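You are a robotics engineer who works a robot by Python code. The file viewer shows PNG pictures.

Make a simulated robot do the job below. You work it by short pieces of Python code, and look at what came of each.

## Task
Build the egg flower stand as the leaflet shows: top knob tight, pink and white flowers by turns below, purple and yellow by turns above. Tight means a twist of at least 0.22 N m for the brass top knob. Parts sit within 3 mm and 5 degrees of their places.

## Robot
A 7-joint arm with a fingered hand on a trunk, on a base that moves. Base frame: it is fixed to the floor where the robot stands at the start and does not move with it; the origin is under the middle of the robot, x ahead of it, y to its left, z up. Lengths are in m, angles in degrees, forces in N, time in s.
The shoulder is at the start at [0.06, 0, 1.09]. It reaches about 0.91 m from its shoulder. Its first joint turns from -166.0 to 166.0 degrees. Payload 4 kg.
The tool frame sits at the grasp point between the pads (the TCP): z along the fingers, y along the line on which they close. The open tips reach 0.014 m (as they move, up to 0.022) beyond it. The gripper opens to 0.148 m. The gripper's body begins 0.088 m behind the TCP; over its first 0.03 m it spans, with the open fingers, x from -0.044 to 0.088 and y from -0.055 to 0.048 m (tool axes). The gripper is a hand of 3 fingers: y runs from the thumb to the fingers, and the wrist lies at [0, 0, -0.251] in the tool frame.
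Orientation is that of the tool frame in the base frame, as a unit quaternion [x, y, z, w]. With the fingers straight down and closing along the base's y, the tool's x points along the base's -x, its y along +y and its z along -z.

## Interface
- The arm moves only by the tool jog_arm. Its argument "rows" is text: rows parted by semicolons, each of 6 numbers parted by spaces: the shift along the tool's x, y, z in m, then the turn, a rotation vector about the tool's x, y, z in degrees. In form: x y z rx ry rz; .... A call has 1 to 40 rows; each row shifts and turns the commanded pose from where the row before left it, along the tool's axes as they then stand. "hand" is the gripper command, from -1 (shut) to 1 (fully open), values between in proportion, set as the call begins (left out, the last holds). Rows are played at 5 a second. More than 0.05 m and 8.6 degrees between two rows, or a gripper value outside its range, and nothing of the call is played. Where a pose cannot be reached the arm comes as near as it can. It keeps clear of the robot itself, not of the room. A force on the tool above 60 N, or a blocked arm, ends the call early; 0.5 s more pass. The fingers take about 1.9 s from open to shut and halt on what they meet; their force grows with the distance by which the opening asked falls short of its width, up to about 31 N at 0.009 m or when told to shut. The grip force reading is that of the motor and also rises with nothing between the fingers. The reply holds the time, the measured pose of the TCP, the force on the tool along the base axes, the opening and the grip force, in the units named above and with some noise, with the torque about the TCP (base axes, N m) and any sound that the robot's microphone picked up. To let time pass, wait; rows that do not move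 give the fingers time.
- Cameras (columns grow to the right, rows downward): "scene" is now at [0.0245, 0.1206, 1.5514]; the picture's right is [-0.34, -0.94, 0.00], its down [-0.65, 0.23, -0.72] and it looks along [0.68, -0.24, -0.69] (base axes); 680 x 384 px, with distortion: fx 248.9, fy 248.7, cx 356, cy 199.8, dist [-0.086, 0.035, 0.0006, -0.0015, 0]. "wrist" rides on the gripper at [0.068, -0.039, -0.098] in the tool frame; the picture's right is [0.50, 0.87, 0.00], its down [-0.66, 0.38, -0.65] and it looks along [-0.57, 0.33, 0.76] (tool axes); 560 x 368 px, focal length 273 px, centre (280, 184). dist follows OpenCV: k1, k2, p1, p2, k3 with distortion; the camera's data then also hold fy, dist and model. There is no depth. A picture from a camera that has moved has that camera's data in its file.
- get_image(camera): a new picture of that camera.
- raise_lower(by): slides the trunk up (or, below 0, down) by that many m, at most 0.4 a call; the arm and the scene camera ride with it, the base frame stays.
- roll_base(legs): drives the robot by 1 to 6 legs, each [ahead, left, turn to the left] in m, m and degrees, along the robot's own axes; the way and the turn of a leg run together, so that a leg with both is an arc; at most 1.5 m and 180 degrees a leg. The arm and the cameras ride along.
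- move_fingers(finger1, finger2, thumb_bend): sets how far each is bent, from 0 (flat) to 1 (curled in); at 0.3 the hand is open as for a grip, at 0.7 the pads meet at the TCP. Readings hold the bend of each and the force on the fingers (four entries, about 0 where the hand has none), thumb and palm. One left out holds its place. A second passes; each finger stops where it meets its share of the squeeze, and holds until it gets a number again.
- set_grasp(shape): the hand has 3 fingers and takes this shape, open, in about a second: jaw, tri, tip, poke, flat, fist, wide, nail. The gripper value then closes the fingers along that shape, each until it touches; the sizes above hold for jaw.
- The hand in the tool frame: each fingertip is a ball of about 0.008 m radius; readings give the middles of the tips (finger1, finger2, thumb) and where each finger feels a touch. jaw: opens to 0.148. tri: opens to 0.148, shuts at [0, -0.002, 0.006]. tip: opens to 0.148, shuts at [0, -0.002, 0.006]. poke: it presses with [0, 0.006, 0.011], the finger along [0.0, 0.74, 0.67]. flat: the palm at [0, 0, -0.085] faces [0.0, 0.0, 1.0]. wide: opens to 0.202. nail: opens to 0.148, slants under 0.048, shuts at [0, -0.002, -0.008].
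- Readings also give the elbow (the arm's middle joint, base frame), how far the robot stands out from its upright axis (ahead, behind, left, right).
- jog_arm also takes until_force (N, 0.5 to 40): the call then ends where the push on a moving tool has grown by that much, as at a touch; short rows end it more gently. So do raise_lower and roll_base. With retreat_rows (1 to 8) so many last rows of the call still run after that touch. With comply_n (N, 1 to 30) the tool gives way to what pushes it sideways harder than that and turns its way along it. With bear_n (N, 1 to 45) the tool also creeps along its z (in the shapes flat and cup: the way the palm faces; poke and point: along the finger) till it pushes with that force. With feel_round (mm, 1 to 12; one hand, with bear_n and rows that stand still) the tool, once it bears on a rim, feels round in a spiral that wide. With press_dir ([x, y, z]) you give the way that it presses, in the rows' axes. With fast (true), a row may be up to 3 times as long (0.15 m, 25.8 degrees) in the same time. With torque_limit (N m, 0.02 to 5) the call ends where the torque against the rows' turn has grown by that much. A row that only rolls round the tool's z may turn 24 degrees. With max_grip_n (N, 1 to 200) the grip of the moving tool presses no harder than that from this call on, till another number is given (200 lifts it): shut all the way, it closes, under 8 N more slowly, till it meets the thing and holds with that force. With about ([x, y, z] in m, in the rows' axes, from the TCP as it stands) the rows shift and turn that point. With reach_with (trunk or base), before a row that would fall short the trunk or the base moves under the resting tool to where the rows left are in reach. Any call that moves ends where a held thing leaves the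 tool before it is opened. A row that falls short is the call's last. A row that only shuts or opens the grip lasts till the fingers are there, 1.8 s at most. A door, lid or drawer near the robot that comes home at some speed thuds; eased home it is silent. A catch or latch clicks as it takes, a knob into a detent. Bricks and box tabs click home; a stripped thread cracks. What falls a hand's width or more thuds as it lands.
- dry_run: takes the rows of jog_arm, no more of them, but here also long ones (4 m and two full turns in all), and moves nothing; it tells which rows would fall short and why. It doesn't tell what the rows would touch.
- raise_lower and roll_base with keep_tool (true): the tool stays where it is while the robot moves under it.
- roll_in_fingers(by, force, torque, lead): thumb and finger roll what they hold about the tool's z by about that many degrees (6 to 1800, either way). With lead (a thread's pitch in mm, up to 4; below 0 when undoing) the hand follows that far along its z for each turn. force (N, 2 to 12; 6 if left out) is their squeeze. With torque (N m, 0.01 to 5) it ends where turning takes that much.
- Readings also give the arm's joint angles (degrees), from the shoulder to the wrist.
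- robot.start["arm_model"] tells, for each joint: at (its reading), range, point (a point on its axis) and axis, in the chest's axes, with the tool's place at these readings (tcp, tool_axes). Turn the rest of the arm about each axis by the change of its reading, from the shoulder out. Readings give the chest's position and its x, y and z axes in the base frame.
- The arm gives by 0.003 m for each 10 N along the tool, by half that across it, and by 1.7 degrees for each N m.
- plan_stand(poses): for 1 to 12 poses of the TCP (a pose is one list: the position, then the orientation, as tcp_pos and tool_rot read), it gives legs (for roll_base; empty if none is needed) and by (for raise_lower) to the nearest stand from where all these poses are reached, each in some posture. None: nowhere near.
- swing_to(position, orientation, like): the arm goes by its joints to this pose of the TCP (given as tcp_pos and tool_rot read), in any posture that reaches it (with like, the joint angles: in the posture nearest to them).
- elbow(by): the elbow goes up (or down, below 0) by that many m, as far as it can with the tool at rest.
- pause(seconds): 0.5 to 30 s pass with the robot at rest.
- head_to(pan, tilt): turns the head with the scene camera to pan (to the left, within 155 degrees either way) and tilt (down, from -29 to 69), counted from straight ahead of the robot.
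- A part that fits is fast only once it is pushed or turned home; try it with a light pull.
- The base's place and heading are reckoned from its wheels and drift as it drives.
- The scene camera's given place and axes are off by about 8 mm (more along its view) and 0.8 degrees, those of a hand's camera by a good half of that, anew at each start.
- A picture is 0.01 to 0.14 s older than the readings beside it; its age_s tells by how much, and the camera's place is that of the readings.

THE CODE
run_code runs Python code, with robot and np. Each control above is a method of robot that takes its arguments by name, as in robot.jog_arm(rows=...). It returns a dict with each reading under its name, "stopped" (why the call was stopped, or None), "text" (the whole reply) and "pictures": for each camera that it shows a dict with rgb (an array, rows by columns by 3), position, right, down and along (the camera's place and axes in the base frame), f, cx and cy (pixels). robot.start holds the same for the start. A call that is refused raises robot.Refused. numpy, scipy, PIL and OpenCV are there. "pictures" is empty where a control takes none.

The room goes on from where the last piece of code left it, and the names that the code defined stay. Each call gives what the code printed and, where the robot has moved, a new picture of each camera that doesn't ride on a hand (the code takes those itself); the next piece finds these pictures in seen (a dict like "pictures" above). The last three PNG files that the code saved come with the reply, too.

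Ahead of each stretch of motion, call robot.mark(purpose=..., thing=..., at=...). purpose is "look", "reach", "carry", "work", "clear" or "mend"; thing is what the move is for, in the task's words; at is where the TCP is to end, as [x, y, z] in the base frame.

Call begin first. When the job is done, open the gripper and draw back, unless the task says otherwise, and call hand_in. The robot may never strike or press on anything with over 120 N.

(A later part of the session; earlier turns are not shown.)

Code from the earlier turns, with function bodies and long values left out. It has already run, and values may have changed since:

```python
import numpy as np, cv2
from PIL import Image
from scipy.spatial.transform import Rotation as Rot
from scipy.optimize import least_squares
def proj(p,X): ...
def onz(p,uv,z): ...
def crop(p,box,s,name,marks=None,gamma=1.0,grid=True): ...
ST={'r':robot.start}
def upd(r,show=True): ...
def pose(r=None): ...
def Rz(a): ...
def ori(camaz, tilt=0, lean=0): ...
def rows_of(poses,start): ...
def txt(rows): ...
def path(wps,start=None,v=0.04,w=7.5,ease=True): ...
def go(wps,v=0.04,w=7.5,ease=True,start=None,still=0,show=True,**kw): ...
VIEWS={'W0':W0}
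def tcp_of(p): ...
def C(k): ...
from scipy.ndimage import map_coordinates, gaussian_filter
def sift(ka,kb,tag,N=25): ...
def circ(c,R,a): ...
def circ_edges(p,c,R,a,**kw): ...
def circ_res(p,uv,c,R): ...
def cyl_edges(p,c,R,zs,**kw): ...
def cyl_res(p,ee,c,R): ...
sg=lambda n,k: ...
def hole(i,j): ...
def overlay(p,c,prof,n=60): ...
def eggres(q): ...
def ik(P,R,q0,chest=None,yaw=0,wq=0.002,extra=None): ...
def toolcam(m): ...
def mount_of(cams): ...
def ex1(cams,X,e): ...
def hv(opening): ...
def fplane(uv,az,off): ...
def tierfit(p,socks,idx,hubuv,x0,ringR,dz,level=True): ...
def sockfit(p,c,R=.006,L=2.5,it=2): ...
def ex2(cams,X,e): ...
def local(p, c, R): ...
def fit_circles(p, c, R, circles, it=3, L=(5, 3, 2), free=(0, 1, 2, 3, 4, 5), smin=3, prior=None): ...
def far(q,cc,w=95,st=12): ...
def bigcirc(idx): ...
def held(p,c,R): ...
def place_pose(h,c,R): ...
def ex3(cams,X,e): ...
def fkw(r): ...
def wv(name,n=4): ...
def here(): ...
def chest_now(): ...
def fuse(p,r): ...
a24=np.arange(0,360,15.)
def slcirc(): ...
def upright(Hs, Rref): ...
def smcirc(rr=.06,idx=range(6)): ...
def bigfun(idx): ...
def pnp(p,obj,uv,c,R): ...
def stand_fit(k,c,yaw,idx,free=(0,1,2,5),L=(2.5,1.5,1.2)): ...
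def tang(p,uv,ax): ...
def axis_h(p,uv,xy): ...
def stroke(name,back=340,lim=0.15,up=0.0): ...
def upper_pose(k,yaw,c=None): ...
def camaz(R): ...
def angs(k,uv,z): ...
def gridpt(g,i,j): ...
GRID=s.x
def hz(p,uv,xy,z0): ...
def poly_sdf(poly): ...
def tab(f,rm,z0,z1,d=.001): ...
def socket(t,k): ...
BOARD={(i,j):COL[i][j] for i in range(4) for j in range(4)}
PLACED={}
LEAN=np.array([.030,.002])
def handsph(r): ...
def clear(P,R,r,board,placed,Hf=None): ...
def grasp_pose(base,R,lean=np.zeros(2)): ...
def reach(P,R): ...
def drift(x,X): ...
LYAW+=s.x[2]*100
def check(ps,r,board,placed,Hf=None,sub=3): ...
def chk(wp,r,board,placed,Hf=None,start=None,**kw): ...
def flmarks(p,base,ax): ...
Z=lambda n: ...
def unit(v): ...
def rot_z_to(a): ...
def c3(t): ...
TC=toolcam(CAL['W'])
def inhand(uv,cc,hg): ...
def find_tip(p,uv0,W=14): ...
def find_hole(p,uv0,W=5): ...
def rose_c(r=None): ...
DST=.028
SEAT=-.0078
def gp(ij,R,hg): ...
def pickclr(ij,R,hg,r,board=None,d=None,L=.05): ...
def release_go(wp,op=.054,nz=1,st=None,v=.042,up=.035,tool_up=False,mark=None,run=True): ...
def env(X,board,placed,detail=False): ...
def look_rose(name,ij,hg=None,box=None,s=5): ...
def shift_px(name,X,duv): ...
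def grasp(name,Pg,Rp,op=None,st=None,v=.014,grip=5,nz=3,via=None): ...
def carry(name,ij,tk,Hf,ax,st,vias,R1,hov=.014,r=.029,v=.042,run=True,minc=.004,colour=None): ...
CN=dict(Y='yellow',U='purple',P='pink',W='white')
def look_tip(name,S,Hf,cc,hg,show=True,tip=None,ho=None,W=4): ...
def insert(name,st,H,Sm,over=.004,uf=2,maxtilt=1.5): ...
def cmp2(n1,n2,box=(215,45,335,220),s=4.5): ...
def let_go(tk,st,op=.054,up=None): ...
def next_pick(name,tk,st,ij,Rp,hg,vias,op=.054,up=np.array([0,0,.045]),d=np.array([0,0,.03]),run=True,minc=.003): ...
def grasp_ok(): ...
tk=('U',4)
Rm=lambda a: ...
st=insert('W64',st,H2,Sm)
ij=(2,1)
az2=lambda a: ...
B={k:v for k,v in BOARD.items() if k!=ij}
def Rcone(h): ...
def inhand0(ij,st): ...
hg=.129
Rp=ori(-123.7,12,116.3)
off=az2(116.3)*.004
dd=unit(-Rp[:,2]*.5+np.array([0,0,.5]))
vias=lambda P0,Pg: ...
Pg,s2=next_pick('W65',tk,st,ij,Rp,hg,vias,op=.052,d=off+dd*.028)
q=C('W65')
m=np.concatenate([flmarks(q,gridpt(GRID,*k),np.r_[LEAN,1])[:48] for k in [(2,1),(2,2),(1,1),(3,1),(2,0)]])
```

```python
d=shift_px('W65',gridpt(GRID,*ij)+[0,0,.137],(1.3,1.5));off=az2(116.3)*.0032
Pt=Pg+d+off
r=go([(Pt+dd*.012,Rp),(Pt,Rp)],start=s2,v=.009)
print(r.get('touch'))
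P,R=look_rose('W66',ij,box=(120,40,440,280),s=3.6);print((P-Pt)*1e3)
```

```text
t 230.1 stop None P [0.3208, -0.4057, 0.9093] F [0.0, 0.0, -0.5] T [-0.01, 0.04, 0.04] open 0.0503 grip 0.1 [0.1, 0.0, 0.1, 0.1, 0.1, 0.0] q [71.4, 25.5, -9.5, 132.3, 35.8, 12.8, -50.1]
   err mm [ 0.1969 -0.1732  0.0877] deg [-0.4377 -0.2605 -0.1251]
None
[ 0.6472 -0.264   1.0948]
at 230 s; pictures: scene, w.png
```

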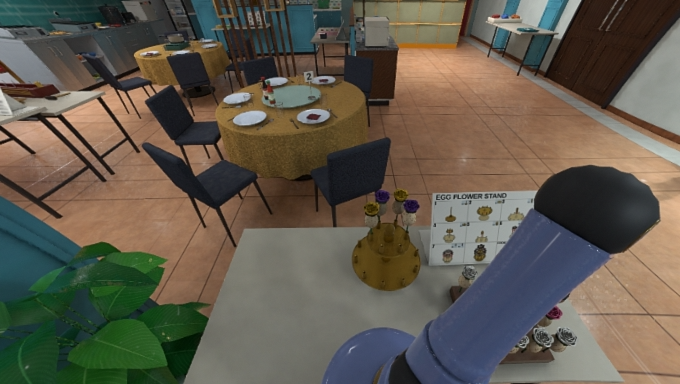

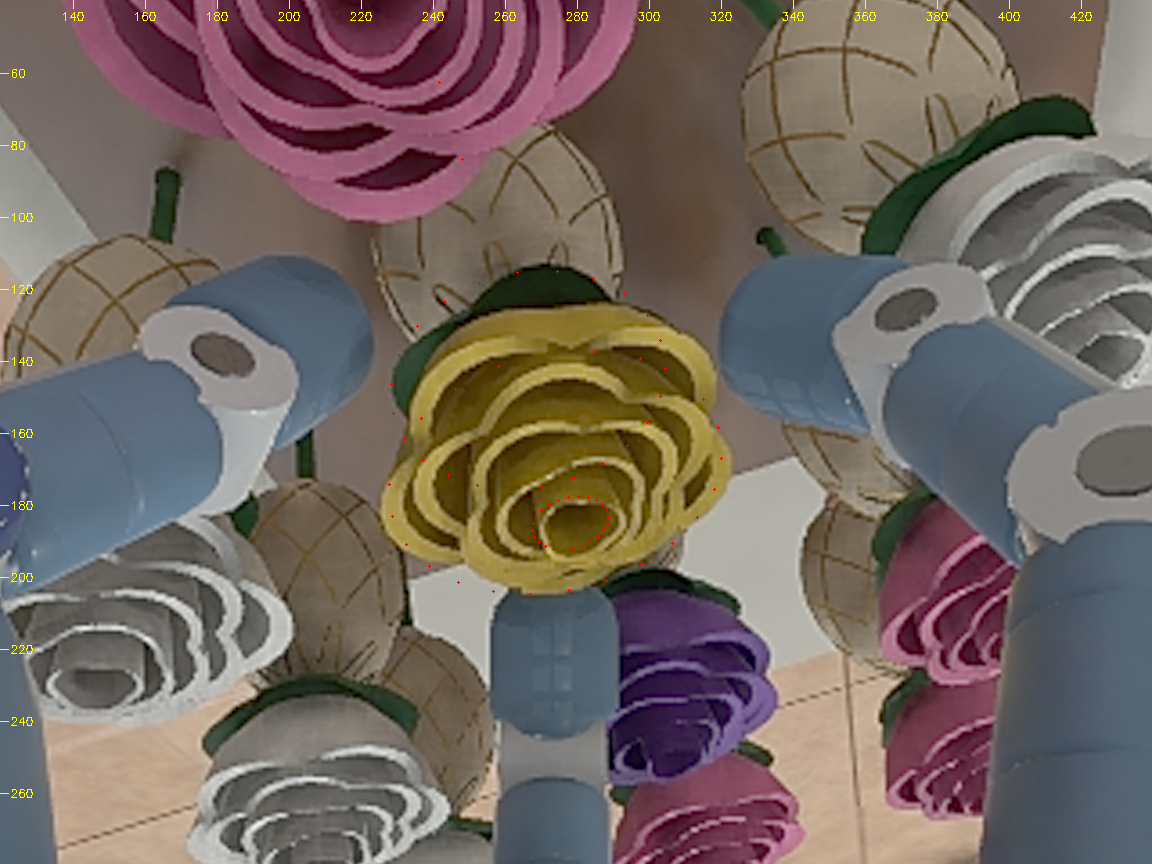

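```python
r=upd(robot.jog_arm(rows=Z(3),hand=-1,max_grip_n=5));print('touch',r.get('touch'),'tips',r['fingertips'],r.get('mean force'))
st=look_rose('W67',ij,box=(120,40,440,280),s=3.6)
print(grasp_ok());Hf,cc,hg,ax=inhand0(ij,st);print(Hf,cc)
```

```text
t 231.3 stop None P [0.3207, -0.4055, 0.9093] F [-0.3, 0.7, -0.3] T [0.02, 0.01, -0.02] open 0.0426 grip 5.1 [4.2, 4.0, 0.1, 0.1, 4.8, 0.0] q [71.5, 25.5, -9.5, 132.3, 35.8, 12.8, -50.1]
touch [[0.0212, 0.0108, 0.0038], [-0.0203, 0.0122, 0.0037], [0.0007, -0.0224, 0.0058]] tips [[0.0255, 0.0146, 0.006], [-0.0258, 0.0144, 0.0064], [-0.0006, -0.0295, 0.0057]] [0.05, -0.16, 0.18]
True
dR 0.0 h [0.1341 0.1345 0.125 ] lean [0.0188 0.0171]
(array([-0.0033, -0.0279,  0.1326]), array([[ 0.8965,  0.4424,  0.0253],
       [ 0.428 , -0.8793,  0.2089],
       [ 0.1147, -0.1764, -0.9776]])) [-0.     -0.0005  0.0043]
at 231 s; pictures: scene, w.png
```

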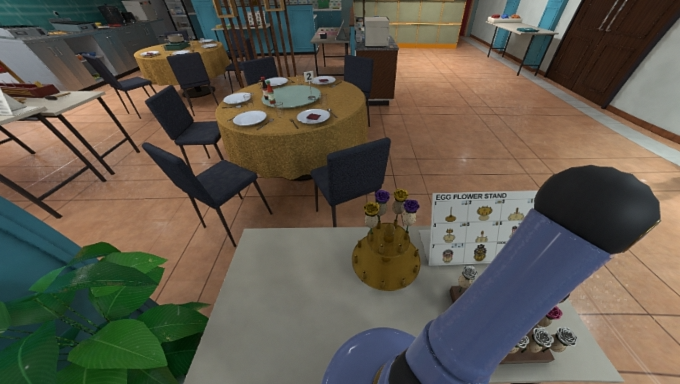

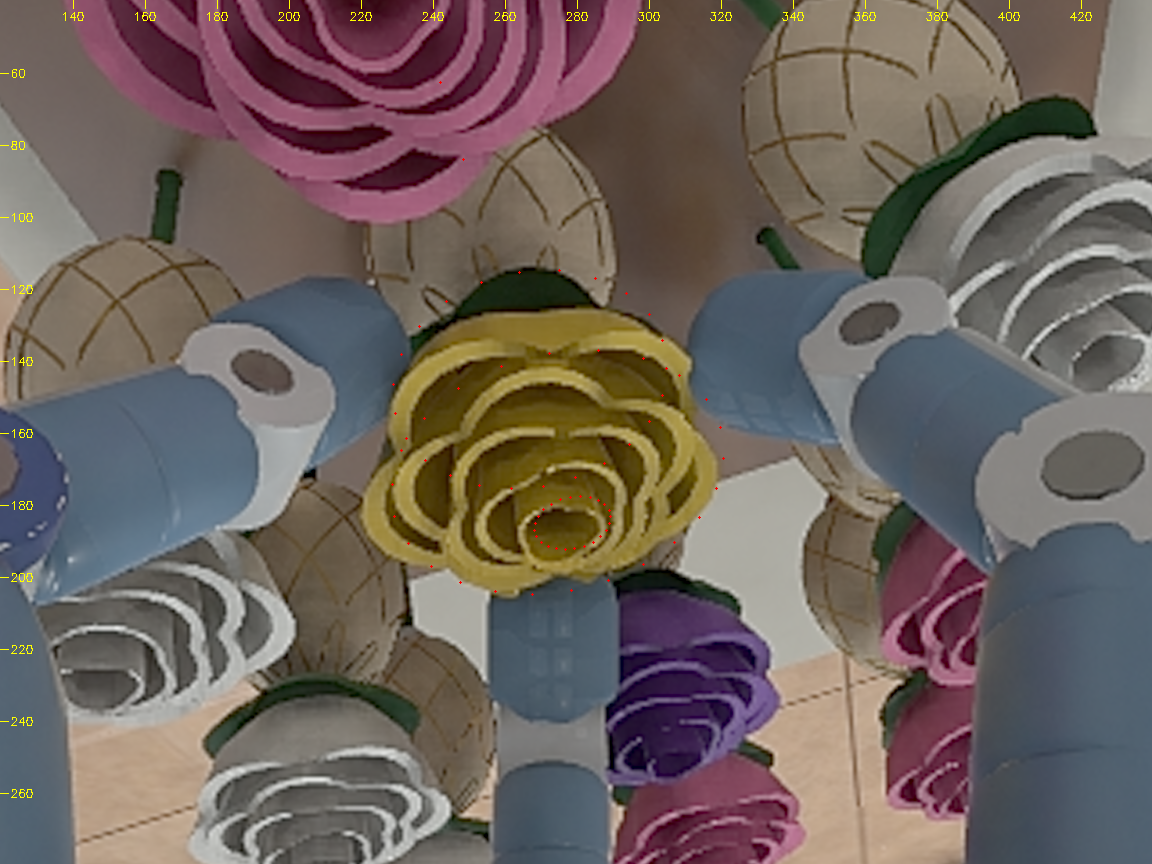

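```python
tk=('U',3);S=socket(*tk)
robot.mark(purpose='carry',thing='yellow flower',at=list(map(float,S+[0,0,.128])))
P0,R0=st;B={k:v for k,v in BOARD.items() if k!=ij}
pre=[(P0+ax*.008,R0),(P0+ax*.021,R0)];ps,_=path([(P0+ax*.15,R0)],pre[-1],v=.04);ps=pre+ps
print(check(ps[2:],.029,B,PLACED,Hf))
r=upd(robot.jog_arm(rows=txt(rows_of(ps,st))));print(r.get('touch'))
p=wv('W68');u0=proj(TC,Hf[0]-Hf[1][:,2]*DST);print(u0)
crop(p,(180,10,340,220),4,'w.png',marks=[u0],gamma=.6);
```

```text
((np.float64(0.0214), (3, 1), 159, 'row', 0), 'reach', np.float64(0.335), np.float64(0.366))
t 233.4 stop None P [0.3248, -0.4046, 1.0597] F [-0.9, -0.5, -1.0] T [-0.02, 0.01, 0.0] open 0.0425 grip 5.4 [4.0, 4.0, 0.1, 0.1, 4.5, 0.1] q [51.8, 4.6, -28.6, 125.8, 9.1, 38.5, -22.8]
[[0.0205, 0.0113, 0.0041], [-0.02, 0.0124, 0.0042], [0.0007, -0.0229, 0.0059]]
[238.7207  49.8375]
at 233 s; pictures: scene, w.png
```

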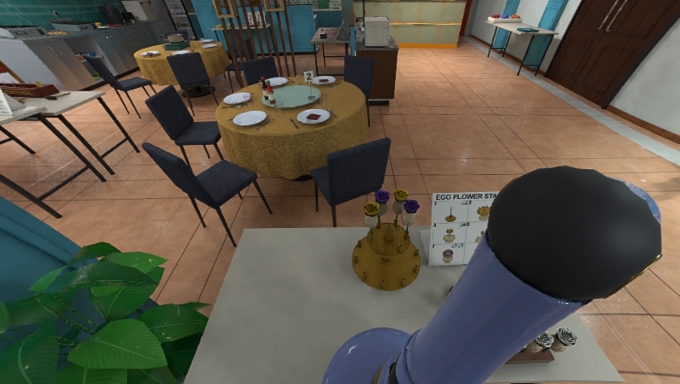

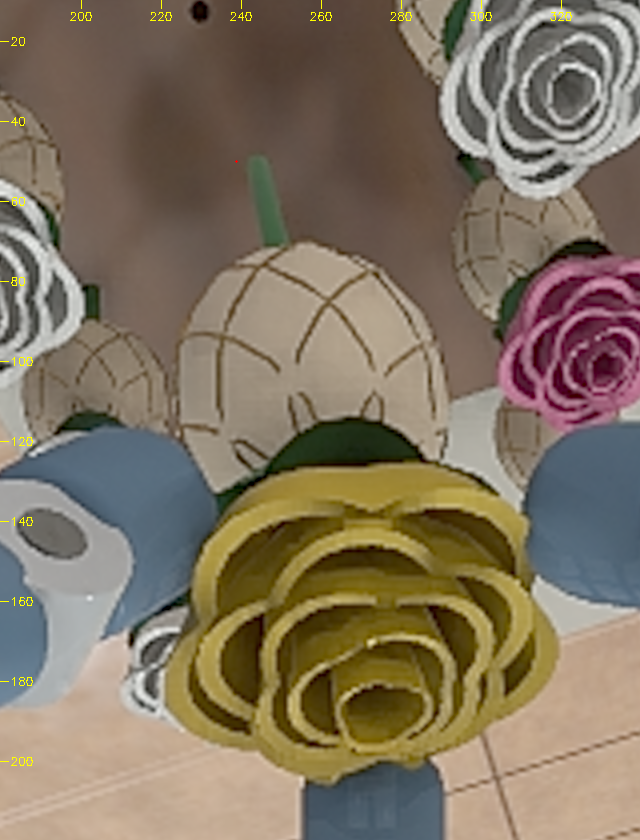

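```python
from scipy import ndimage as ndi
def find_tip(p,uv0,W=14,dirn=(0,1.)):
    im=p['img'];g=(im[...,1]-im[...,0])/(im[...,1]+im[...,0]+8);e=unit(dirn);n=np.array([e[1],-e[0]])
    x0,y0=int(round(uv0[0])),int(round(uv0[1]));xa,ya=max(x0-W-8,0),max(y0-W,0);sub=g[ya:y0+W+12,xa:x0+W+9]
    lab,k=ndi.label(sub>.1);best=None
    for l in range(1,k+1):
        yy,xx=np.nonzero(lab==l);X=np.c_[xx+xa,yy+ya];s=X@e;t=X@n;m=s<s.min()+8
        if len(yy)<12 or np.ptp(t[m])>9: continue
        top=e*(s.min()+2)+n*t[s<=s.min()+3].mean();d=np.linalg.norm(top-uv0)
        if best is None or d<best[0]: best=(d,top,np.ptp(s))
    top=best[1];x0,y0=int(round(top[0])),int(round(top[1]))
    ys,xs=np.mgrid[y0-9:y0+10,x0-9:x0+10];X=np.c_[xs.ravel(),ys.ravel()];s=(X-top)@e;t=(X-top)@n;m=(s>-5.5)&(s<min(8,best[2]-3))&(abs(t)<6);X=X[m];gg=g[X[:,1],X[:,0]]
    def f(x):
        s=(X-x[:2])@e;t=(X-x[:2])@n-x[5]*np.maximum(s,0);d=np.hypot(t,np.minimum(s,0))-x[2]
        return np.r_[x[3]+(x[4]-x[3])/(1+np.exp(d/.55))-gg,(x[2]-2.5)*.2,x[5]*.5]
    s_=least_squares(f,[top[0],top[1],2.5,np.median(gg),gg.max(),0],loss='soft_l1',f_scale=.03)
    return s_.x[:2],s_.x[2]
def tip_of(name,Hf):
    u=proj(TC,np.array([Hf[0]-Hf[1][:,2]*DST,Hf[0]]));return find_tip(VIEWS[name],u[0],dirn=u[1]-u[0])[0]
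def look_tip(name,S,Hf,cc,hg,show=True,tip=None,ho=None,W=4):
    p=wv(name) if name not in VIEWS else VIEWS[name];q=C(name);P,R=tcp_of(VIEWS[name])
    if tip is None: tip=tip_of(name,Hf)
    H=inhand(tip,cc,hg);hp=proj(q,S-[0,0,.002]);hr=0
    if ho is None: ho,hr=find_hole(VIEWS[name],hp,W=W)
    Sm=onz(q,ho,S[2]-.002)+[0,0,.002];b=P+R@H[0];a=R@H[1][:,2]
    print(name,'tip',tip,'hole',ho,round(hr,2),'socket-model mm',(Sm-S)*1e3,'tip-socket mm',(b-a*DST-Sm)*1e3,'tip-model',(b-a*DST-S)*1e3,'axis',a)
    if show:
        x,y=np.round(tip);A=crop(VIEWS[name],(x-23,y-28,x+23,y+18),12,None,marks=np.r_[[tip,ho],proj(q,circ(Sm,.0062,a24))],gamma=.7)
        Bm=cv2.resize(VIEWS[name]['img'].clip(0,255).astype(np.uint8),(840,552),interpolation=cv2.INTER_CUBIC)
        Image.fromarray(np.hstack([A,Bm])).save('w.png')
    return H,Sm,(P,R)
def carry(name,ij,tk,Hf,ax,st,vias,R1,hov=.014,r=.029,v=.042,run=True,minc=.004,lift=True):
    S=socket(*tk);P0,R0=st;B={k:v_ for k,v_ in BOARD.items() if k!=ij}
    P1=S+[0,0,DST+hov]-R1@Hf[0]
    pre=[(P0+ax*.008,R0),(P0+ax*.021,R0)] if lift else []
    wp=([(P0+ax*.06,R0)] if lift else [])+vias(P0,P1)+[(P1+[0,0,.004],R1)]
    ps,_=path(wp,pre[-1] if lift else st,v=v);ps=pre+ps+[(P1,R1)]
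    c=check(ps[2:] if lift else [st]+ps,r,B,PLACED,Hf);print('check',c,'rows',len(ps))
    rows=rows_of(ps,st)
    if not run or c[0][0]<minc: print(robot.dry_run(rows=txt(rows))['text']);return None
    robot.mark(purpose='carry',thing=CN[BOARD[ij]]+' flower',at=list(map(float,P1-[0,0,DST+hov-SEAT])))
    rr=upd(robot.jog_arm(rows=txt(rows)));ST['col']=BOARD.pop(ij)
    P,R=pose();print('   err mm',(P-ps[-1][0])*1000,'deg',np.degrees(Rot.from_matrix(R@ps[-1][1].T).as_rotvec()),rr.get('touch'))
    wv(name);return S
tip=tip_of('W68',Hf);print(tip);Hf=inhand(tip,cc,hg);st=tcp_of(VIEWS['W68'])
Rm=lambda a:upright(Hf,Rz(a-camaz(Rp))@Rp);R1=Rm(-108)
vias=lambda P0,P1:[(P0+[.012,.008,.045],st[1]),(np.array([.42,-.325,1.155]),Rm(-118)),(P1+[-.05,-.025,.025],Rm(-110))]
S=carry('W69',ij,tk,Hf,ax,st,vias,R1,lift=False)
if S is not None: H2,Sm,st=look_tip('W69',S,Hf,cc,hg)
```

```text
[244.1864  51.225 ]
check ((np.float64(0.0115), 'stand', 148, 'row', 12), 'reach', np.float64(0.366), np.float64(0.444)) rows 13
t 236.4 stop None P [0.6097, -0.1928, 1.1502] F [0.0, 0.0, -0.9] T [0.02, -0.02, 0.01] open 0.0425 grip 5.1 [3.9, 3.8, 0.0, 0.1, 4.4, 0.0] q [25.1, 2.9, 4.7, 109.4, -6.6, 59.0, 40.9]
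   err mm [-0.5189 -0.0035  1.0252] deg [0.1046 0.0944 0.03  ] [[0.0206, 0.0114, 0.0041], [-0.0198, 0.012, 0.0039], [0.0006, -0.0227, 0.0062]]
W69 tip [245.7129  51.8848] hole [243.4745  46.2224] 3.43 socket-model mm [-0.8511 -0.8894  0.    ] tip-socket mm [ 1.0509  0.2755 14.844 ] tip-model [ 0.1998 -0.6139 14.844 ] axis [-0.0054  0.0051  1.    ]
at 236 s; pictures: scene, w.png
```

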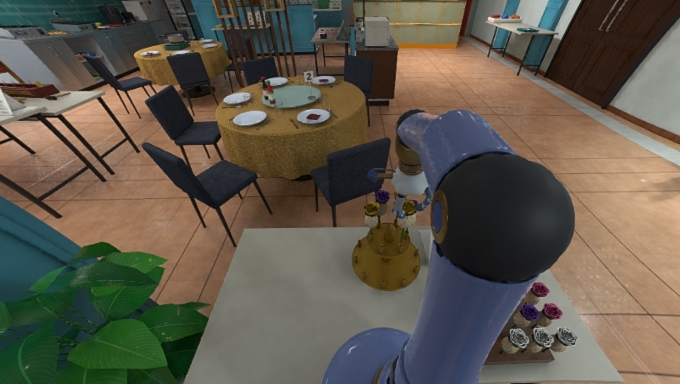

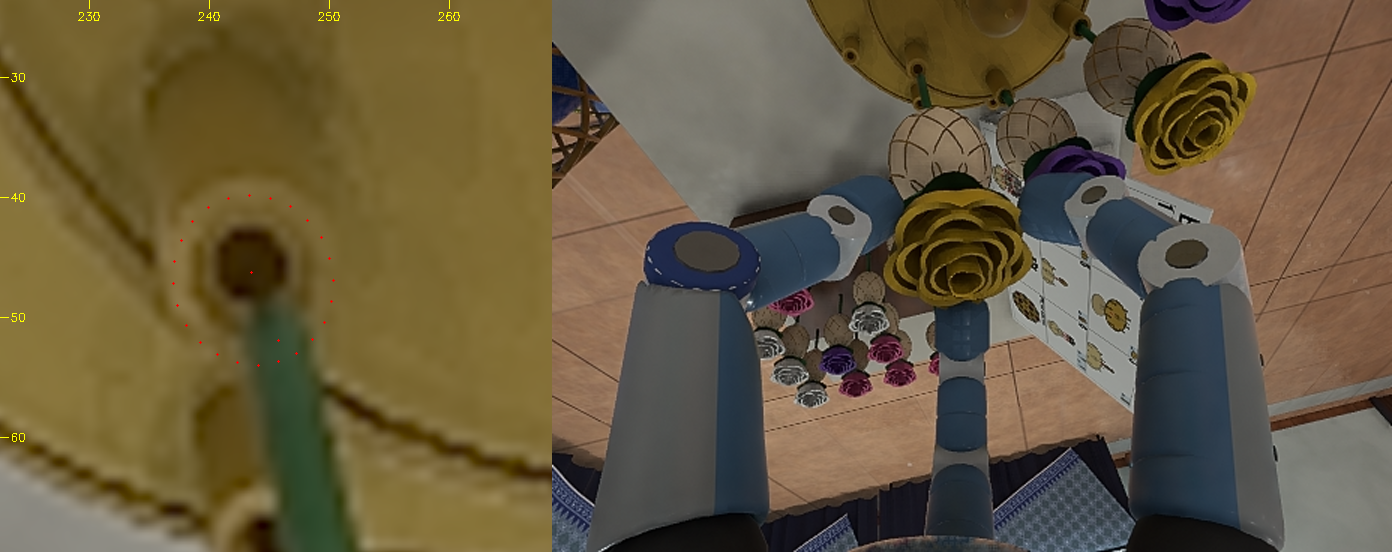

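```python
def find_hole(p,uv0,W=5):
    im=p['img'];g=gaussian_filter(im[...,1],.5);gr=(im[...,1]-im[...,0])/(im[...,1]+im[...,0]+8);x0,y0=int(round(uv0[0])),int(round(uv0[1]))
    gs=gaussian_filter(g,1.2)[y0-W:y0+W+1,x0-W:x0+W+1];j,i=np.unravel_index(gs.argmin(),gs.shape);x0+=i-W;y0+=j-W
    ys,xs=np.mgrid[y0-5:y0+6,x0-5:x0+6];m=(np.hypot(xs-x0,ys-y0)<4.6)&(gr[ys,xs]<0);gg=g[ys,xs][m];xs,ys=xs[m],ys[m]
    s=least_squares(lambda x:np.r_[x[3]+(x[4]-x[3])/(1+np.exp((np.hypot(xs-x[0],ys-x[1])-x[2])/.5))-gg,(x[2]-3.05)*30],[x0,y0,3.,gg.max(),gg.min()],loss='soft_l1',f_scale=3)
    return s.x[:2],s.x[2]
H2,Sm,st=look_tip('W69',S,Hf,cc,hg,show=False)
st=insert('W70',st,H2,Sm);cmp2('W69','W70',box=(205,30,325,205))
```

```text
W69 tip [245.7129  51.8848] hole [243.4191  45.9304] 3.17 socket-model mm [-0.7545 -0.6477  0.    ] tip-socket mm [ 0.9543  0.0338 14.844 ] tip-model [ 0.1998 -0.6139 14.844 ] axis [-0.0054  0.0051  1.    ]
t 239.5 stop stopped in row 12: the force on the tool changed by as much as was asked; the commanded pose now lies on the row's line, as far along as the tool got P [0.6106, -0.1926, 1.0996] F [-0.6, 0.3, -0.6] T [0.04, 0.0, 0.01] open 0.0425 grip 5.0 [4.2, 3.6, 0.0, 0.1, 4.8, 0.0] q [24.7, 6.1, 4.3, 115.2, -7.6, 50.2, 42.3]
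h0-socket mm [ 1.0523  0.1481 -8.4315] (seated: -7.8) [[0.0212, 0.011, 0.004], [-0.019, 0.0121, 0.0035], [0.0011, -0.0219, 0.0049]]
at 240 s; pictures: scene, w.png
```

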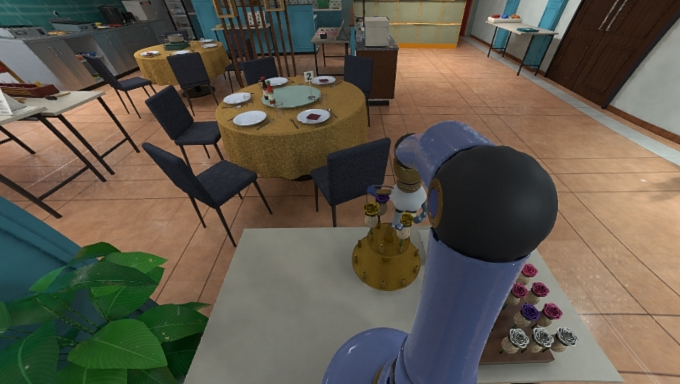

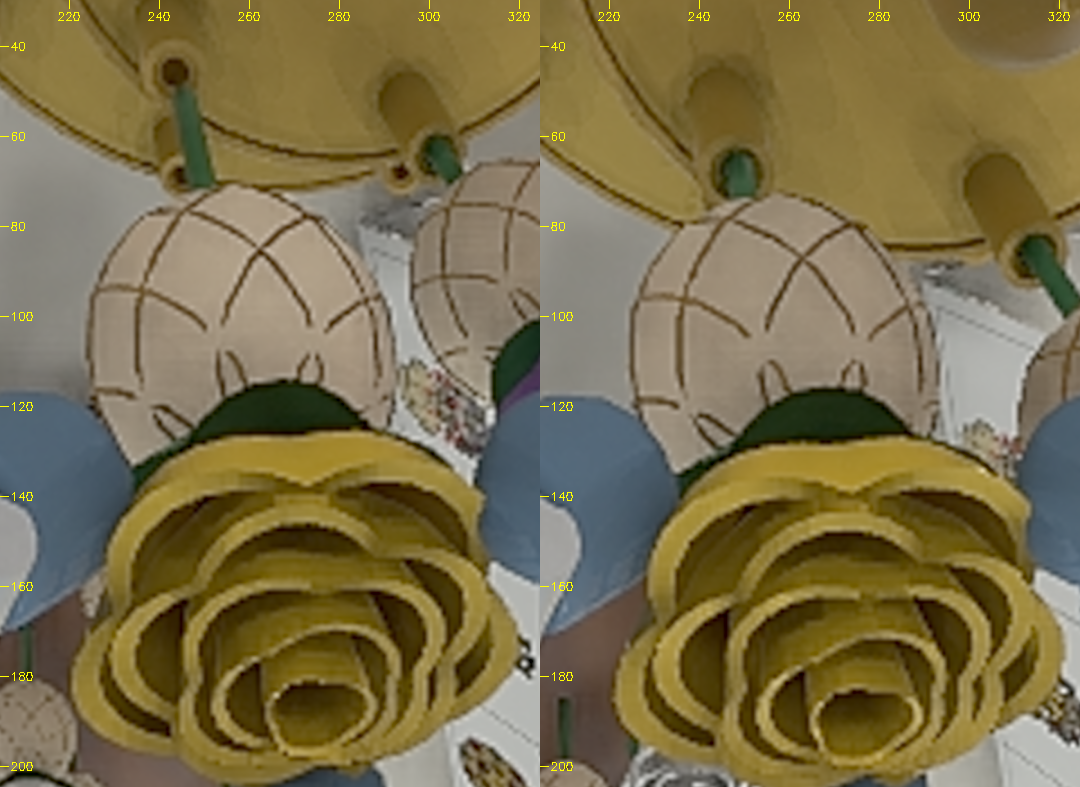

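```python
ij=(2,2);hg=.130
print([(a,round(pickclr(ij,ori(a),hg,.033)[0]*1e3,1)) for a in range(-60,-35,3)])
Rp=ori(-48.5);up=unit(-st[1][:,2]*.5+np.array([0,0,.5]))*.042
vias=lambda P0,Pg:[(P0+[-.065,-.04,.04],ori(-98,10,128)),(np.array([.42,-.36,1.07]),ori(-72,4,128)),(Pg+[.012,.015,.085],ori(-51))]
Pg,s2=next_pick('W71',tk,st,ij,Rp,hg,vias,op=.054,up=up)
```

```text
[(-60, np.float64(-1.8)), (-57, np.float64(-0.2)), (-54, np.float64(1.5)), (-51, np.float64(3.3)), (-48, np.float64(4.6)), (-45, np.float64(2.7)), (-42, np.float64(1.0)), (-39, np.float64(-0.7)), (-36, np.float64(-2.1))]
others ((np.float64(0.01), ('U', 4), 0, 'row', 0), 'reach', np.float64(0.391), np.float64(0.45)) 
all, later rows ((np.float64(0.0171), (2, 2), 12, 'row', 13), 'reach', np.float64(0.391), np.float64(0.45)) 16
t 240.8 stop None P [0.6107, -0.1927, 1.0999] F [1.0, 0.0, -0.1] T [-0.01, 0.0, 0.0] open 0.0532 grip 0.1 [0.0, 0.0, 0.0, 0.0, 0.0, 0.1] q [24.7, 6.0, 4.3, 115.3, -7.6, 50.2, 42.3]
t 244.5 stop None P [0.2987, -0.471, 0.9399] F [-0.4, -0.6, -0.3] T [-0.02, -0.04, 0.0] open 0.0534 grip 0.1 [0.0, 0.0, 0.1, 0.0, 0.0, 0.0] q [69.8, 33.4, -15.8, 107.5, 13.3, 40.8, -104.4]
   err mm [-2.0626  1.4821 -0.4325] deg [-0.0887  0.0725 -0.3045]
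to grasp [-2.2395  0.2664 30.2258]
at 244 s; pictures: scene, w.png
```

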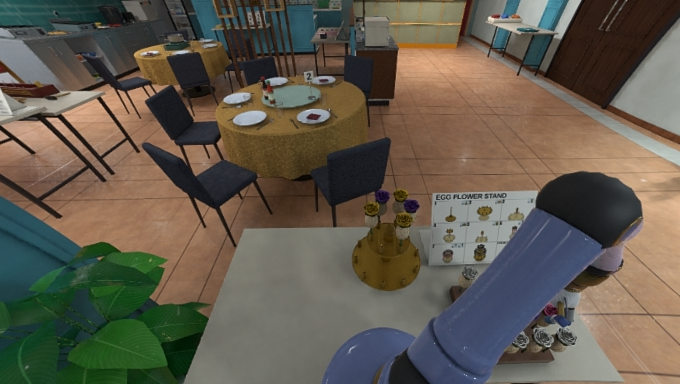

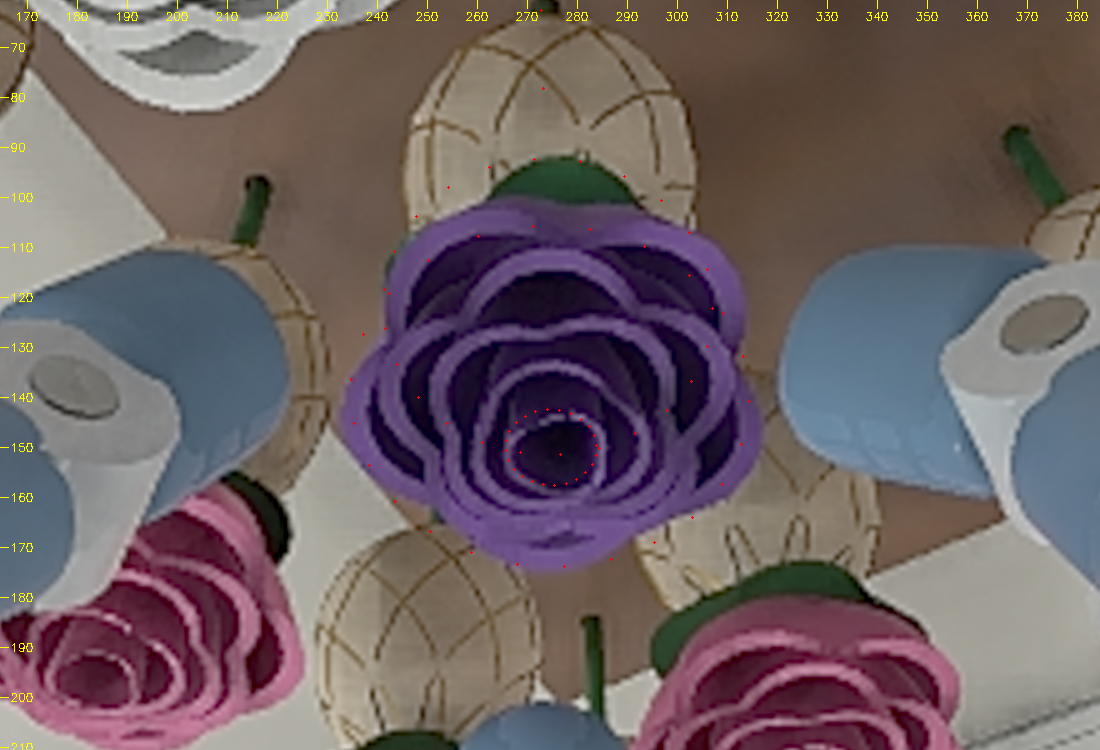

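```python
d=shift_px('W71',gridpt(GRID,*ij)+[0,0,.137],(.3,.8))
st=grasp('W72',Pg+d,Rp,op=.050,st=s2)
assert grasp_ok()
Hf,cc,hg,ax=inhand0(ij,st)
tk=('U',2);R1=upright(Hf,ori(-48));Rm=lambda a:upright(Hf,ori(a))
vias=lambda P0,P1:[(P0+ax*.14+[0,.003,0],st[1]),(np.array([.345,-.40,1.125]),Rm(-48)),(np.array([.48,-.22,1.175]),Rm(-48)),(P1+[-.055,.008,.03],R1),(P1+[-.014,.008,.016],R1)]
S=carry('W73',ij,tk,Hf,ax,st,vias,R1)
if S is not None: H2,Sm,st=look_tip('W73',S,Hf,cc,hg)
```

```text
t 245.7 stop None P [0.3014, -0.4738, 0.9108] F [-0.4, -0.1, -0.2] T [-0.03, 0.02, -0.03] open 0.0499 grip 0.1 [0.1, 0.1, 0.1, 0.0, 0.0, 0.0] q [70.7, 37.0, -14.3, 107.7, 14.3, 36.9, -105.4]
   err mm [ 0.1802 -1.0282  0.4675] deg [-0.1612 -0.0162  0.2678]
t 246.9 stop None P [0.3014, -0.4738, 0.9107] F [0.3, -1.1, -0.4] T [-0.02, -0.01, -0.01] open 0.0429 grip 5.5 [4.3, 4.1, 0.0, 0.1, 4.1, 0.0] q [70.7, 37.0, -14.3, 107.8, 14.3, 36.8, -105.4]
touch [[0.02, 0.012, 0.004], [-0.0203, 0.0109, 0.0048], [0.0015, -0.0225, 0.0042]] tips [[0.0256, 0.0154, 0.0062], [-0.0253, 0.0152, 0.0062], [-0.0002, -0.0284, 0.0057]]
dR -0.0006 h [0.1321 0.1314 0.132 ] lean [ 0.0372 -0.003 ]
check ((np.float64(0.0115), 'stand', 148, 'row', 17), 'reach', np.float64(0.406), np.float64(0.472)) rows 21
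t 251.6 stop None P [0.6279, -0.1365, 1.1503] F [-0.1, 0.2, -0.7] T [-0.02, 0.0, -0.01] open 0.0426 grip 4.6 [3.9, 4.0, 0.0, 0.1, 3.8, 0.0] q [30.1, 7.7, 15.6, 103.2, -1.6, 67.4, -26.0]
   err mm [0.2599 0.1688 0.3552] deg [ 0.3269 -0.0237 -0.1372] [[0.0197, 0.0131, 0.0045], [-0.0206, 0.0127, 0.0035], [-0.0001, -0.0226, 0.0036]]
W73 tip [271.7885  61.7821] hole [269.2744  52.6699] 3.08 socket-model mm [-1.6637  1.1086  0.    ] tip-socket mm [ 3.6935 -0.8284 14.2551] tip-model [ 2.0298  0.2802 14.2551] axis [-0.0136 -0.0014  0.9999]
at 252 s; pictures: scene, w.png
```

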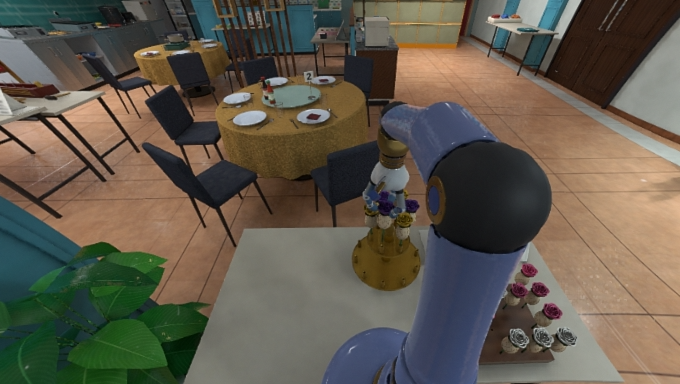

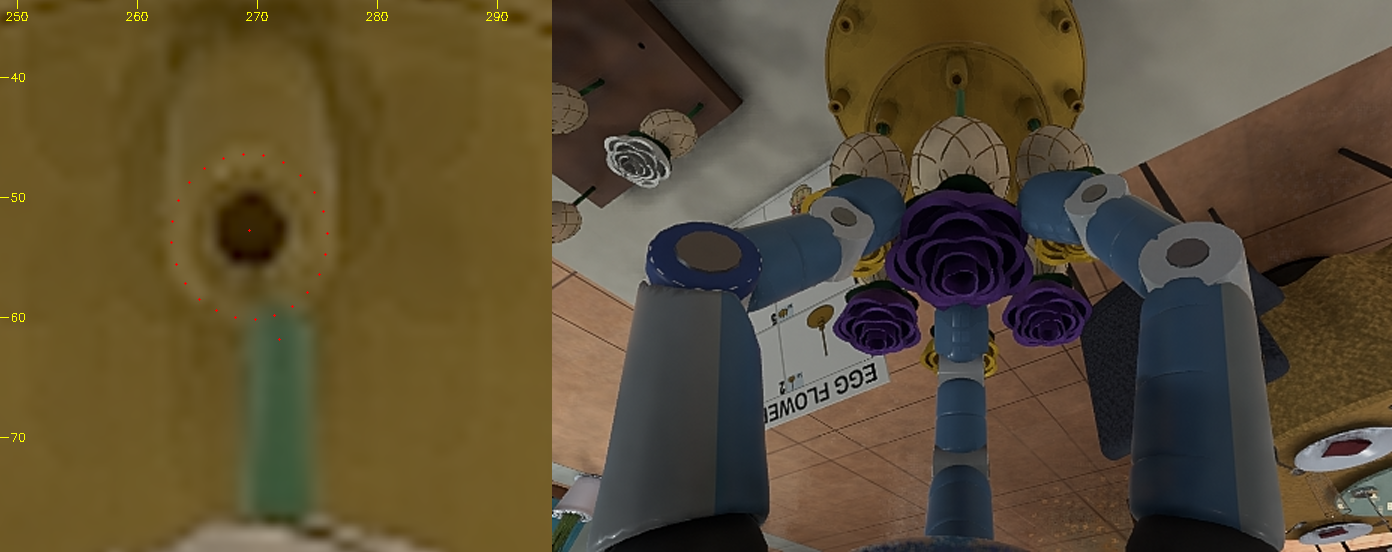

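```python
st=insert('W74',st,H2,Sm);cmp2('W73','W74',box=(205,30,325,205))
```

```text
t 254.7 stop stopped in row 12: the force on the tool changed by as much as was asked; the commanded pose now lies on the row's line, as far along as the tool got P [0.6267, -0.1361, 1.0988] F [0.0, -0.3, -0.6] T [0.02, 0.0, -0.02] open 0.042 grip 4.2 [4.5, 4.5, 0.0, 0.0, 3.6, 0.0] q [29.5, 10.3, 15.2, 109.4, -2.4, 58.7, -25.3]
h0-socket mm [ 2.4614 -0.2334 -8.5033] (seated: -7.8) [[0.0204, 0.0139, 0.0053], [-0.0206, 0.0133, 0.0042], [0.0003, -0.0217, 0.0038]]
at 255 s; pictures: scene, w.png
```

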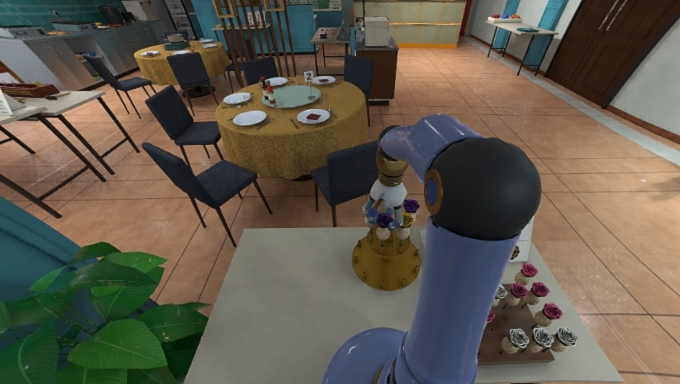

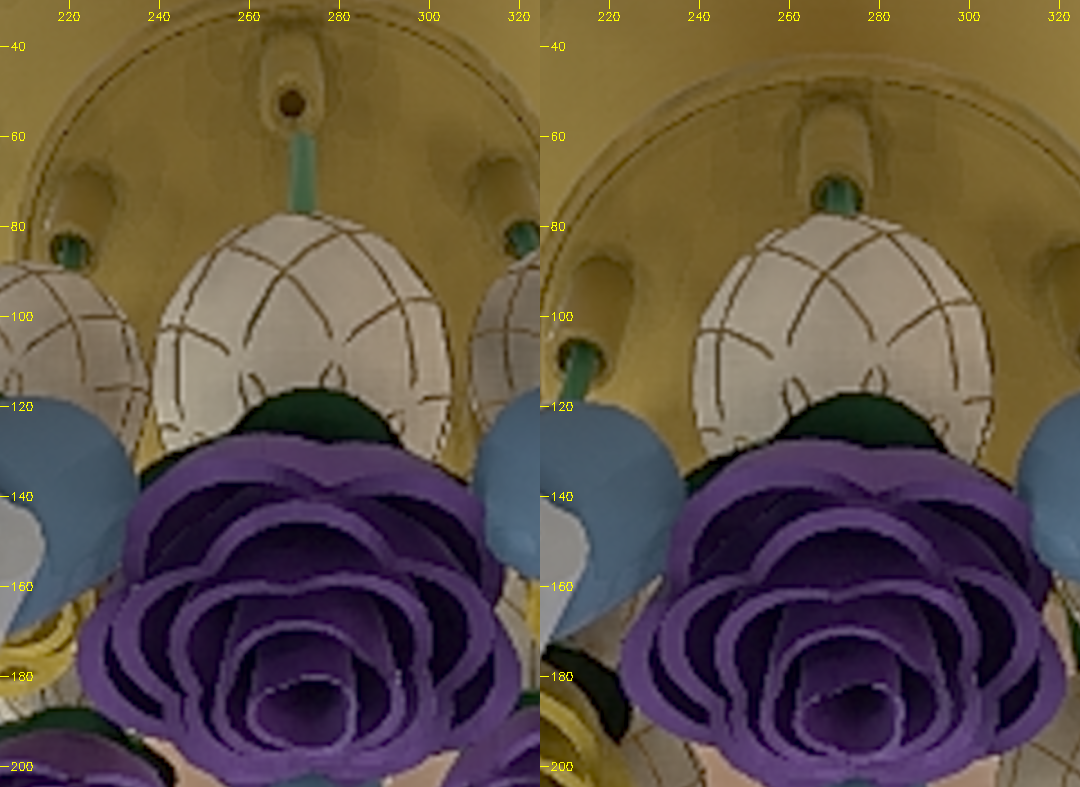

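```python
print([ (j.get('range')) for j in robot.start['arm_model']['joints']] if 'joints' in robot.start['arm_model'] else robot.start['arm_model'])
UP={('U',k):'x' for k in range(6)}
def hand_at(tk,R,hg,dz=0): return socket(*tk)+[0,0,SEAT+hg+dz]-R@[0,0,.0055]
def los(P,R,X,placed,end=.012):
    c=P+R@TC['position'];L=np.linalg.norm(X-c);pts=c+np.outer(np.linspace(.02,L-end,60),(X-c)/L)
    return min(v.min() for k,v in env(pts,{},placed).items() if k!='table')
def sock_eval(k,R,placed,hg=.128):
    tk=('L',k);c1=min(clear(hand_at(tk,R,hg,dz),R,.029,{},placed) for dz in np.linspace(0,.05,6))
    c2=clear(hand_at(tk,R,hg),R,.0345,{},placed)
    Ph=hand_at(tk,R,hg,.05)
    return min(c1,c2),reach(Ph,R),los(Ph,R,socket(*tk),placed,end=.03)
order=[0,9,1,8,2,7,3,6,4,5];TAB={}
PL=dict(UP)
for k in order:
    phi=LYAW+36*k;res=[]
    for tilt in (12,15,18):
        for db in (-40,-30,-20,-10,0,10,20,30,40):
            for f in (120,240):
                for df in (-30,-20,-10,0,10,20,30):
                    lean=phi+db;R=ori(lean-f+df,tilt,lean);c,rc,l=sock_eval(k,R,PL)
                    res.append((c[0],tilt,db,f,df,rc,l,c[1],c[2]))
    TAB[k]=res;print('k',k,'phi %.1f'%phi)
    for tilt in (12,15,18):
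        for f in (120,240):
            g=sorted([x for x in res if x[1]==tilt and x[3]==f and x[5]<.64],reverse=True)[:1]
            for x in g: print('   clr %.1f tilt %d db %d f %d df %d reach %.3f los %.1f'%(x[0]*1e3,*x[1:6],x[6]*1e3),x[7:])
    PL[('L',k)]='x'
```

```text
{'at': [-3.29, -18.41, -74.87, 125.53, -20.39, 61.04, -150.59], 'range': [[-164.0, 164.0], [-84.0, 118.0], [-147.0, 147.0], [2.0, 147.0], [-164.0, 164.0], [-115.0, 115.0], [-172.0, 172.0]], 'point': [[0.0601, 0.0, -0.1617], [0.0601, 0.0, 0.0002], [0.0282, -0.0018, 0.096], [-0.035, -0.0408, 0.3226], [0.0065, -0.1403, 0.3024], [0.101, -0.308, 0.1959], [0.101, -0.3079, 0.1259]], 'axis': [[-0.0001, 0.0, -1.0], [-0.0574, 0.9984, 0.0], [-0.3153, -0.0181, 0.9488], [0.8994, 0.3132, 0.3049], [0.4296, -0.7622, -0.4842], [0.8712, 0.491, 0.0], [0.0, 0.0001, -1.0]], 'slides': [False, False, False, False, False, False, False], 'tcp': [0.101, -0.3079, -0.0548], 'tool_axes': [[-1.0, 0.0002, 0.0], [0.0002, 1.0, 0.0001], [0.0, 0.0001, -1.0]]}
k 0 phi 5.3
   clr 6.7 tilt 12 db -10 f 120 df 0 reach 0.626 los 28.3 (('U', 0), 46)
   clr 6.7 tilt 12 db -10 f 240 df 0 reach 0.626 los 28.3 (('U', 0), 40)
   clr 12.4 tilt 15 db -10 f 120 df 0 reach 0.638 los 28.1 (('U', 0), 46)
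   clr 12.4 tilt 15 db -10 f 240 df 0 reach 0.638 los 28.1 (('U', 0), 40)
   clr 15.0 tilt 18 db 20 f 120 df -30 reach 0.635 los 27.6 (('U', 0), 46)
   clr 15.0 tilt 18 db 20 f 240 df -30 reach 0.635 los 28.6 (('U', 0), 40)
k 9 phi 329.3
   clr 1.9 tilt 12 db -20 f 120 df 30 reach 0.627 los 28.6 (('L', 0), 25)
   clr 3.1 tilt 12 db 0 f 240 df 20 reach 0.633 los 28.1 (('U', 0), 20)
   clr 2.7 tilt 15 db -20 f 120 df 30 reach 0.638 los 28.5 (('L', 0), 25)
   clr 3.1 tilt 15 db 40 f 240 df -20 reach 0.637 los 28.5 (('L', 0), 15)
   clr -0.7 tilt 18 db -40 f 120 df 30 reach 0.633 los 28.5 (('L', 0), 24)
   clr -0.7 tilt 18 db -40 f 240 df 30 reach 0.633 los 27.5 (('L', 0), 12)
k 1 phi 41.3
   clr 1.9 tilt 12 db 20 f 120 df -30 reach 0.555 los 28.0 (('L', 0), 13)
   clr 1.9 tilt 12 db 20 f 240 df -30 reach 0.555 los 28.7 (('L', 0), 1)
   clr 2.7 tilt 15 db 20 f 120 df -30 reach 0.560 los 27.8 (('L', 0), 13)
   clr 2.7 tilt 15 db 20 f 240 df -30 reach 0.560 los 28.6 (('L', 0), 1)
   clr 3.7 tilt 18 db 20 f 120 df -30 reach 0.565 los 27.6 (('L', 0), 13)
   clr 3.7 tilt 18 db 20 f 240 df -30 reach 0.565 los 28.6 (('L', 0), 1)
k 8 phi 293.3
   clr 1.4 tilt 12 db -20 f 120 df 30 reach 0.582 los 28.6 (('U', 5), 32)
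   clr 1.9 tilt 12 db -20 f 240 df 30 reach 0.582 los 28.0 (('L', 9), 13)
   clr 2.7 tilt 15 db -20 f 120 df 30 reach 0.589 los 28.5 (('L', 9), 25)
   clr 2.7 tilt 15 db -20 f 240 df 30 reach 0.589 los 27.8 (('L', 9), 13)
   clr 3.7 tilt 18 db -20 f 120 df 30 reach 0.596 los 28.5 (('L', 9), 25)
   clr 3.7 tilt 18 db -20 f 240 df 30 reach 0.596 los 27.6 (('L', 9), 13)
k 2 phi 77.3
   clr 1.9 tilt 12 db 20 f 120 df -30 reach 0.464 los 28.0 (('L', 1), 13)
   clr 1.9 tilt 12 db 20 f 240 df -30 reach 0.464 los 28.7 (('L', 1), 1)
   clr 2.7 tilt 15 db 20 f 120 df -30 reach 0.463 los 27.8 (('L', 1), 13)
   clr 2.7 tilt 15 db 20 f 240 df -30 reach 0.463 los 28.6 (('L', 1), 1)
   clr 3.7 tilt 18 db 20 f 120 df -30 reach 0.461 los 27.6 (('L', 1), 13)
   clr 3.7 tilt 18 db 20 f 240 df -30 reach 0.461 los 28.6 (('L', 1), 1)
k 7 phi 257.3
   clr 5.9 tilt 12 db 0 f 120 df 20 reach 0.518 los 24.5 (('U', 4), 47)
   clr 5.9 tilt 12 db 0 f 240 df 20 reach 0.518 los 28.1 (('U', 4), 41)
   clr 7.6 tilt 15 db -10 f 120 df 30 reach 0.513 los 27.8 (('L', 8), 25)
   clr 7.6 tilt 15 db -10 f 240 df 30 reach 0.513 los 27.9 (('L', 8), 13)
   clr 8.2 tilt 18 db -10 f 120 df 30 reach 0.516 los 28.5 (('L', 8), 25)
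   clr 8.2 tilt 18 db -10 f 240 df 30 reach 0.516 los 27.7 (('L', 8), 13)
k 3 phi 113.3
   clr 1.9 tilt 12 db 20 f 120 df -30 reach 0.369 los 28.0 (('L', 2), 13)
   clr 1.9 tilt 12 db 20 f 240 df -30 reach 0.369 los 28.7 (('L', 2), 1)
   clr 4.2 tilt 15 db 0 f 120 df -20 reach 0.378 los 28.0 (('U', 1), 20)
   clr 4.2 tilt 15 db 0 f 240 df -20 reach 0.378 los 23.3 (('U', 1), 8)
   clr 7.1 tilt 18 db 0 f 120 df -20 reach 0.372 los 27.8 (('U', 1), 20)
   clr 7.1 tilt 18 db 0 f 240 df -20 reach 0.372 los 25.2 (('U', 1), 8)
k 6 phi 221.3
   clr 1.9 tilt 12 db -20 f 120 df 30 reach 0.403 los 28.6 (('L', 7), 25)
   clr 1.9 tilt 12 db -20 f 240 df 30 reach 0.403 los 28.0 (('L', 7), 13)
   clr 2.7 tilt 15 db -20 f 120 df 30 reach 0.396 los 28.5 (('L', 7), 25)
   clr 2.7 tilt 15 db -20 f 240 df 30 reach 0.396 los 27.8 (('L', 7), 13)
   clr 3.7 tilt 18 db -20 f 120 df 30 reach 0.389 los 28.5 (('L', 7), 25)
   clr 3.7 tilt 18 db -20 f 240 df 30 reach 0.389 los 27.6 (('L', 7), 13)
k 4 phi 149.3
   clr 1.9 tilt 12 db 20 f 120 df -30 reach 0.316 los 28.0 (('L', 3), 13)
   clr 1.9 tilt 12 db 20 f 240 df -30 reach 0.316 los 28.7 (('L', 3), 1)
   clr 2.7 tilt 15 db 20 f 120 df -30 reach 0.303 los 27.8 (('L', 3), 13)
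   clr 2.7 tilt 15 db 20 f 240 df -30 reach 0.303 los 28.6 (('L', 3), 1)
   clr 3.7 tilt 18 db 20 f 120 df -30 reach 0.289 los 27.6 (('L', 3), 13)
   clr 3.7 tilt 18 db 20 f 240 df -30 reach 0.289 los 28.6 (('L', 3), 1)
k 5 phi 185.3
   clr 0.4 tilt 12 db -40 f 120 df 10 reach 0.326 los 28.5 (('L', 6), 25)
   clr 0.4 tilt 12 db -40 f 240 df 10 reach 0.326 los 9.2 (('L', 6), 13)
   clr 1.1 tilt 15 db -40 f 120 df 10 reach 0.313 los 28.4 (('L', 6), 25)
   clr 1.1 tilt 15 db -40 f 240 df 10 reach 0.313 los 9.5 (('L', 6), 13)
   clr 2.0 tilt 18 db -40 f 120 df 10 reach 0.300 los 28.3 (('L', 6), 25)
   clr 2.0 tilt 18 db -40 f 240 df 10 reach 0.300 los 10.0 (('L', 6), 13)
at 255 s; pictures: none, as the robot has not moved
```

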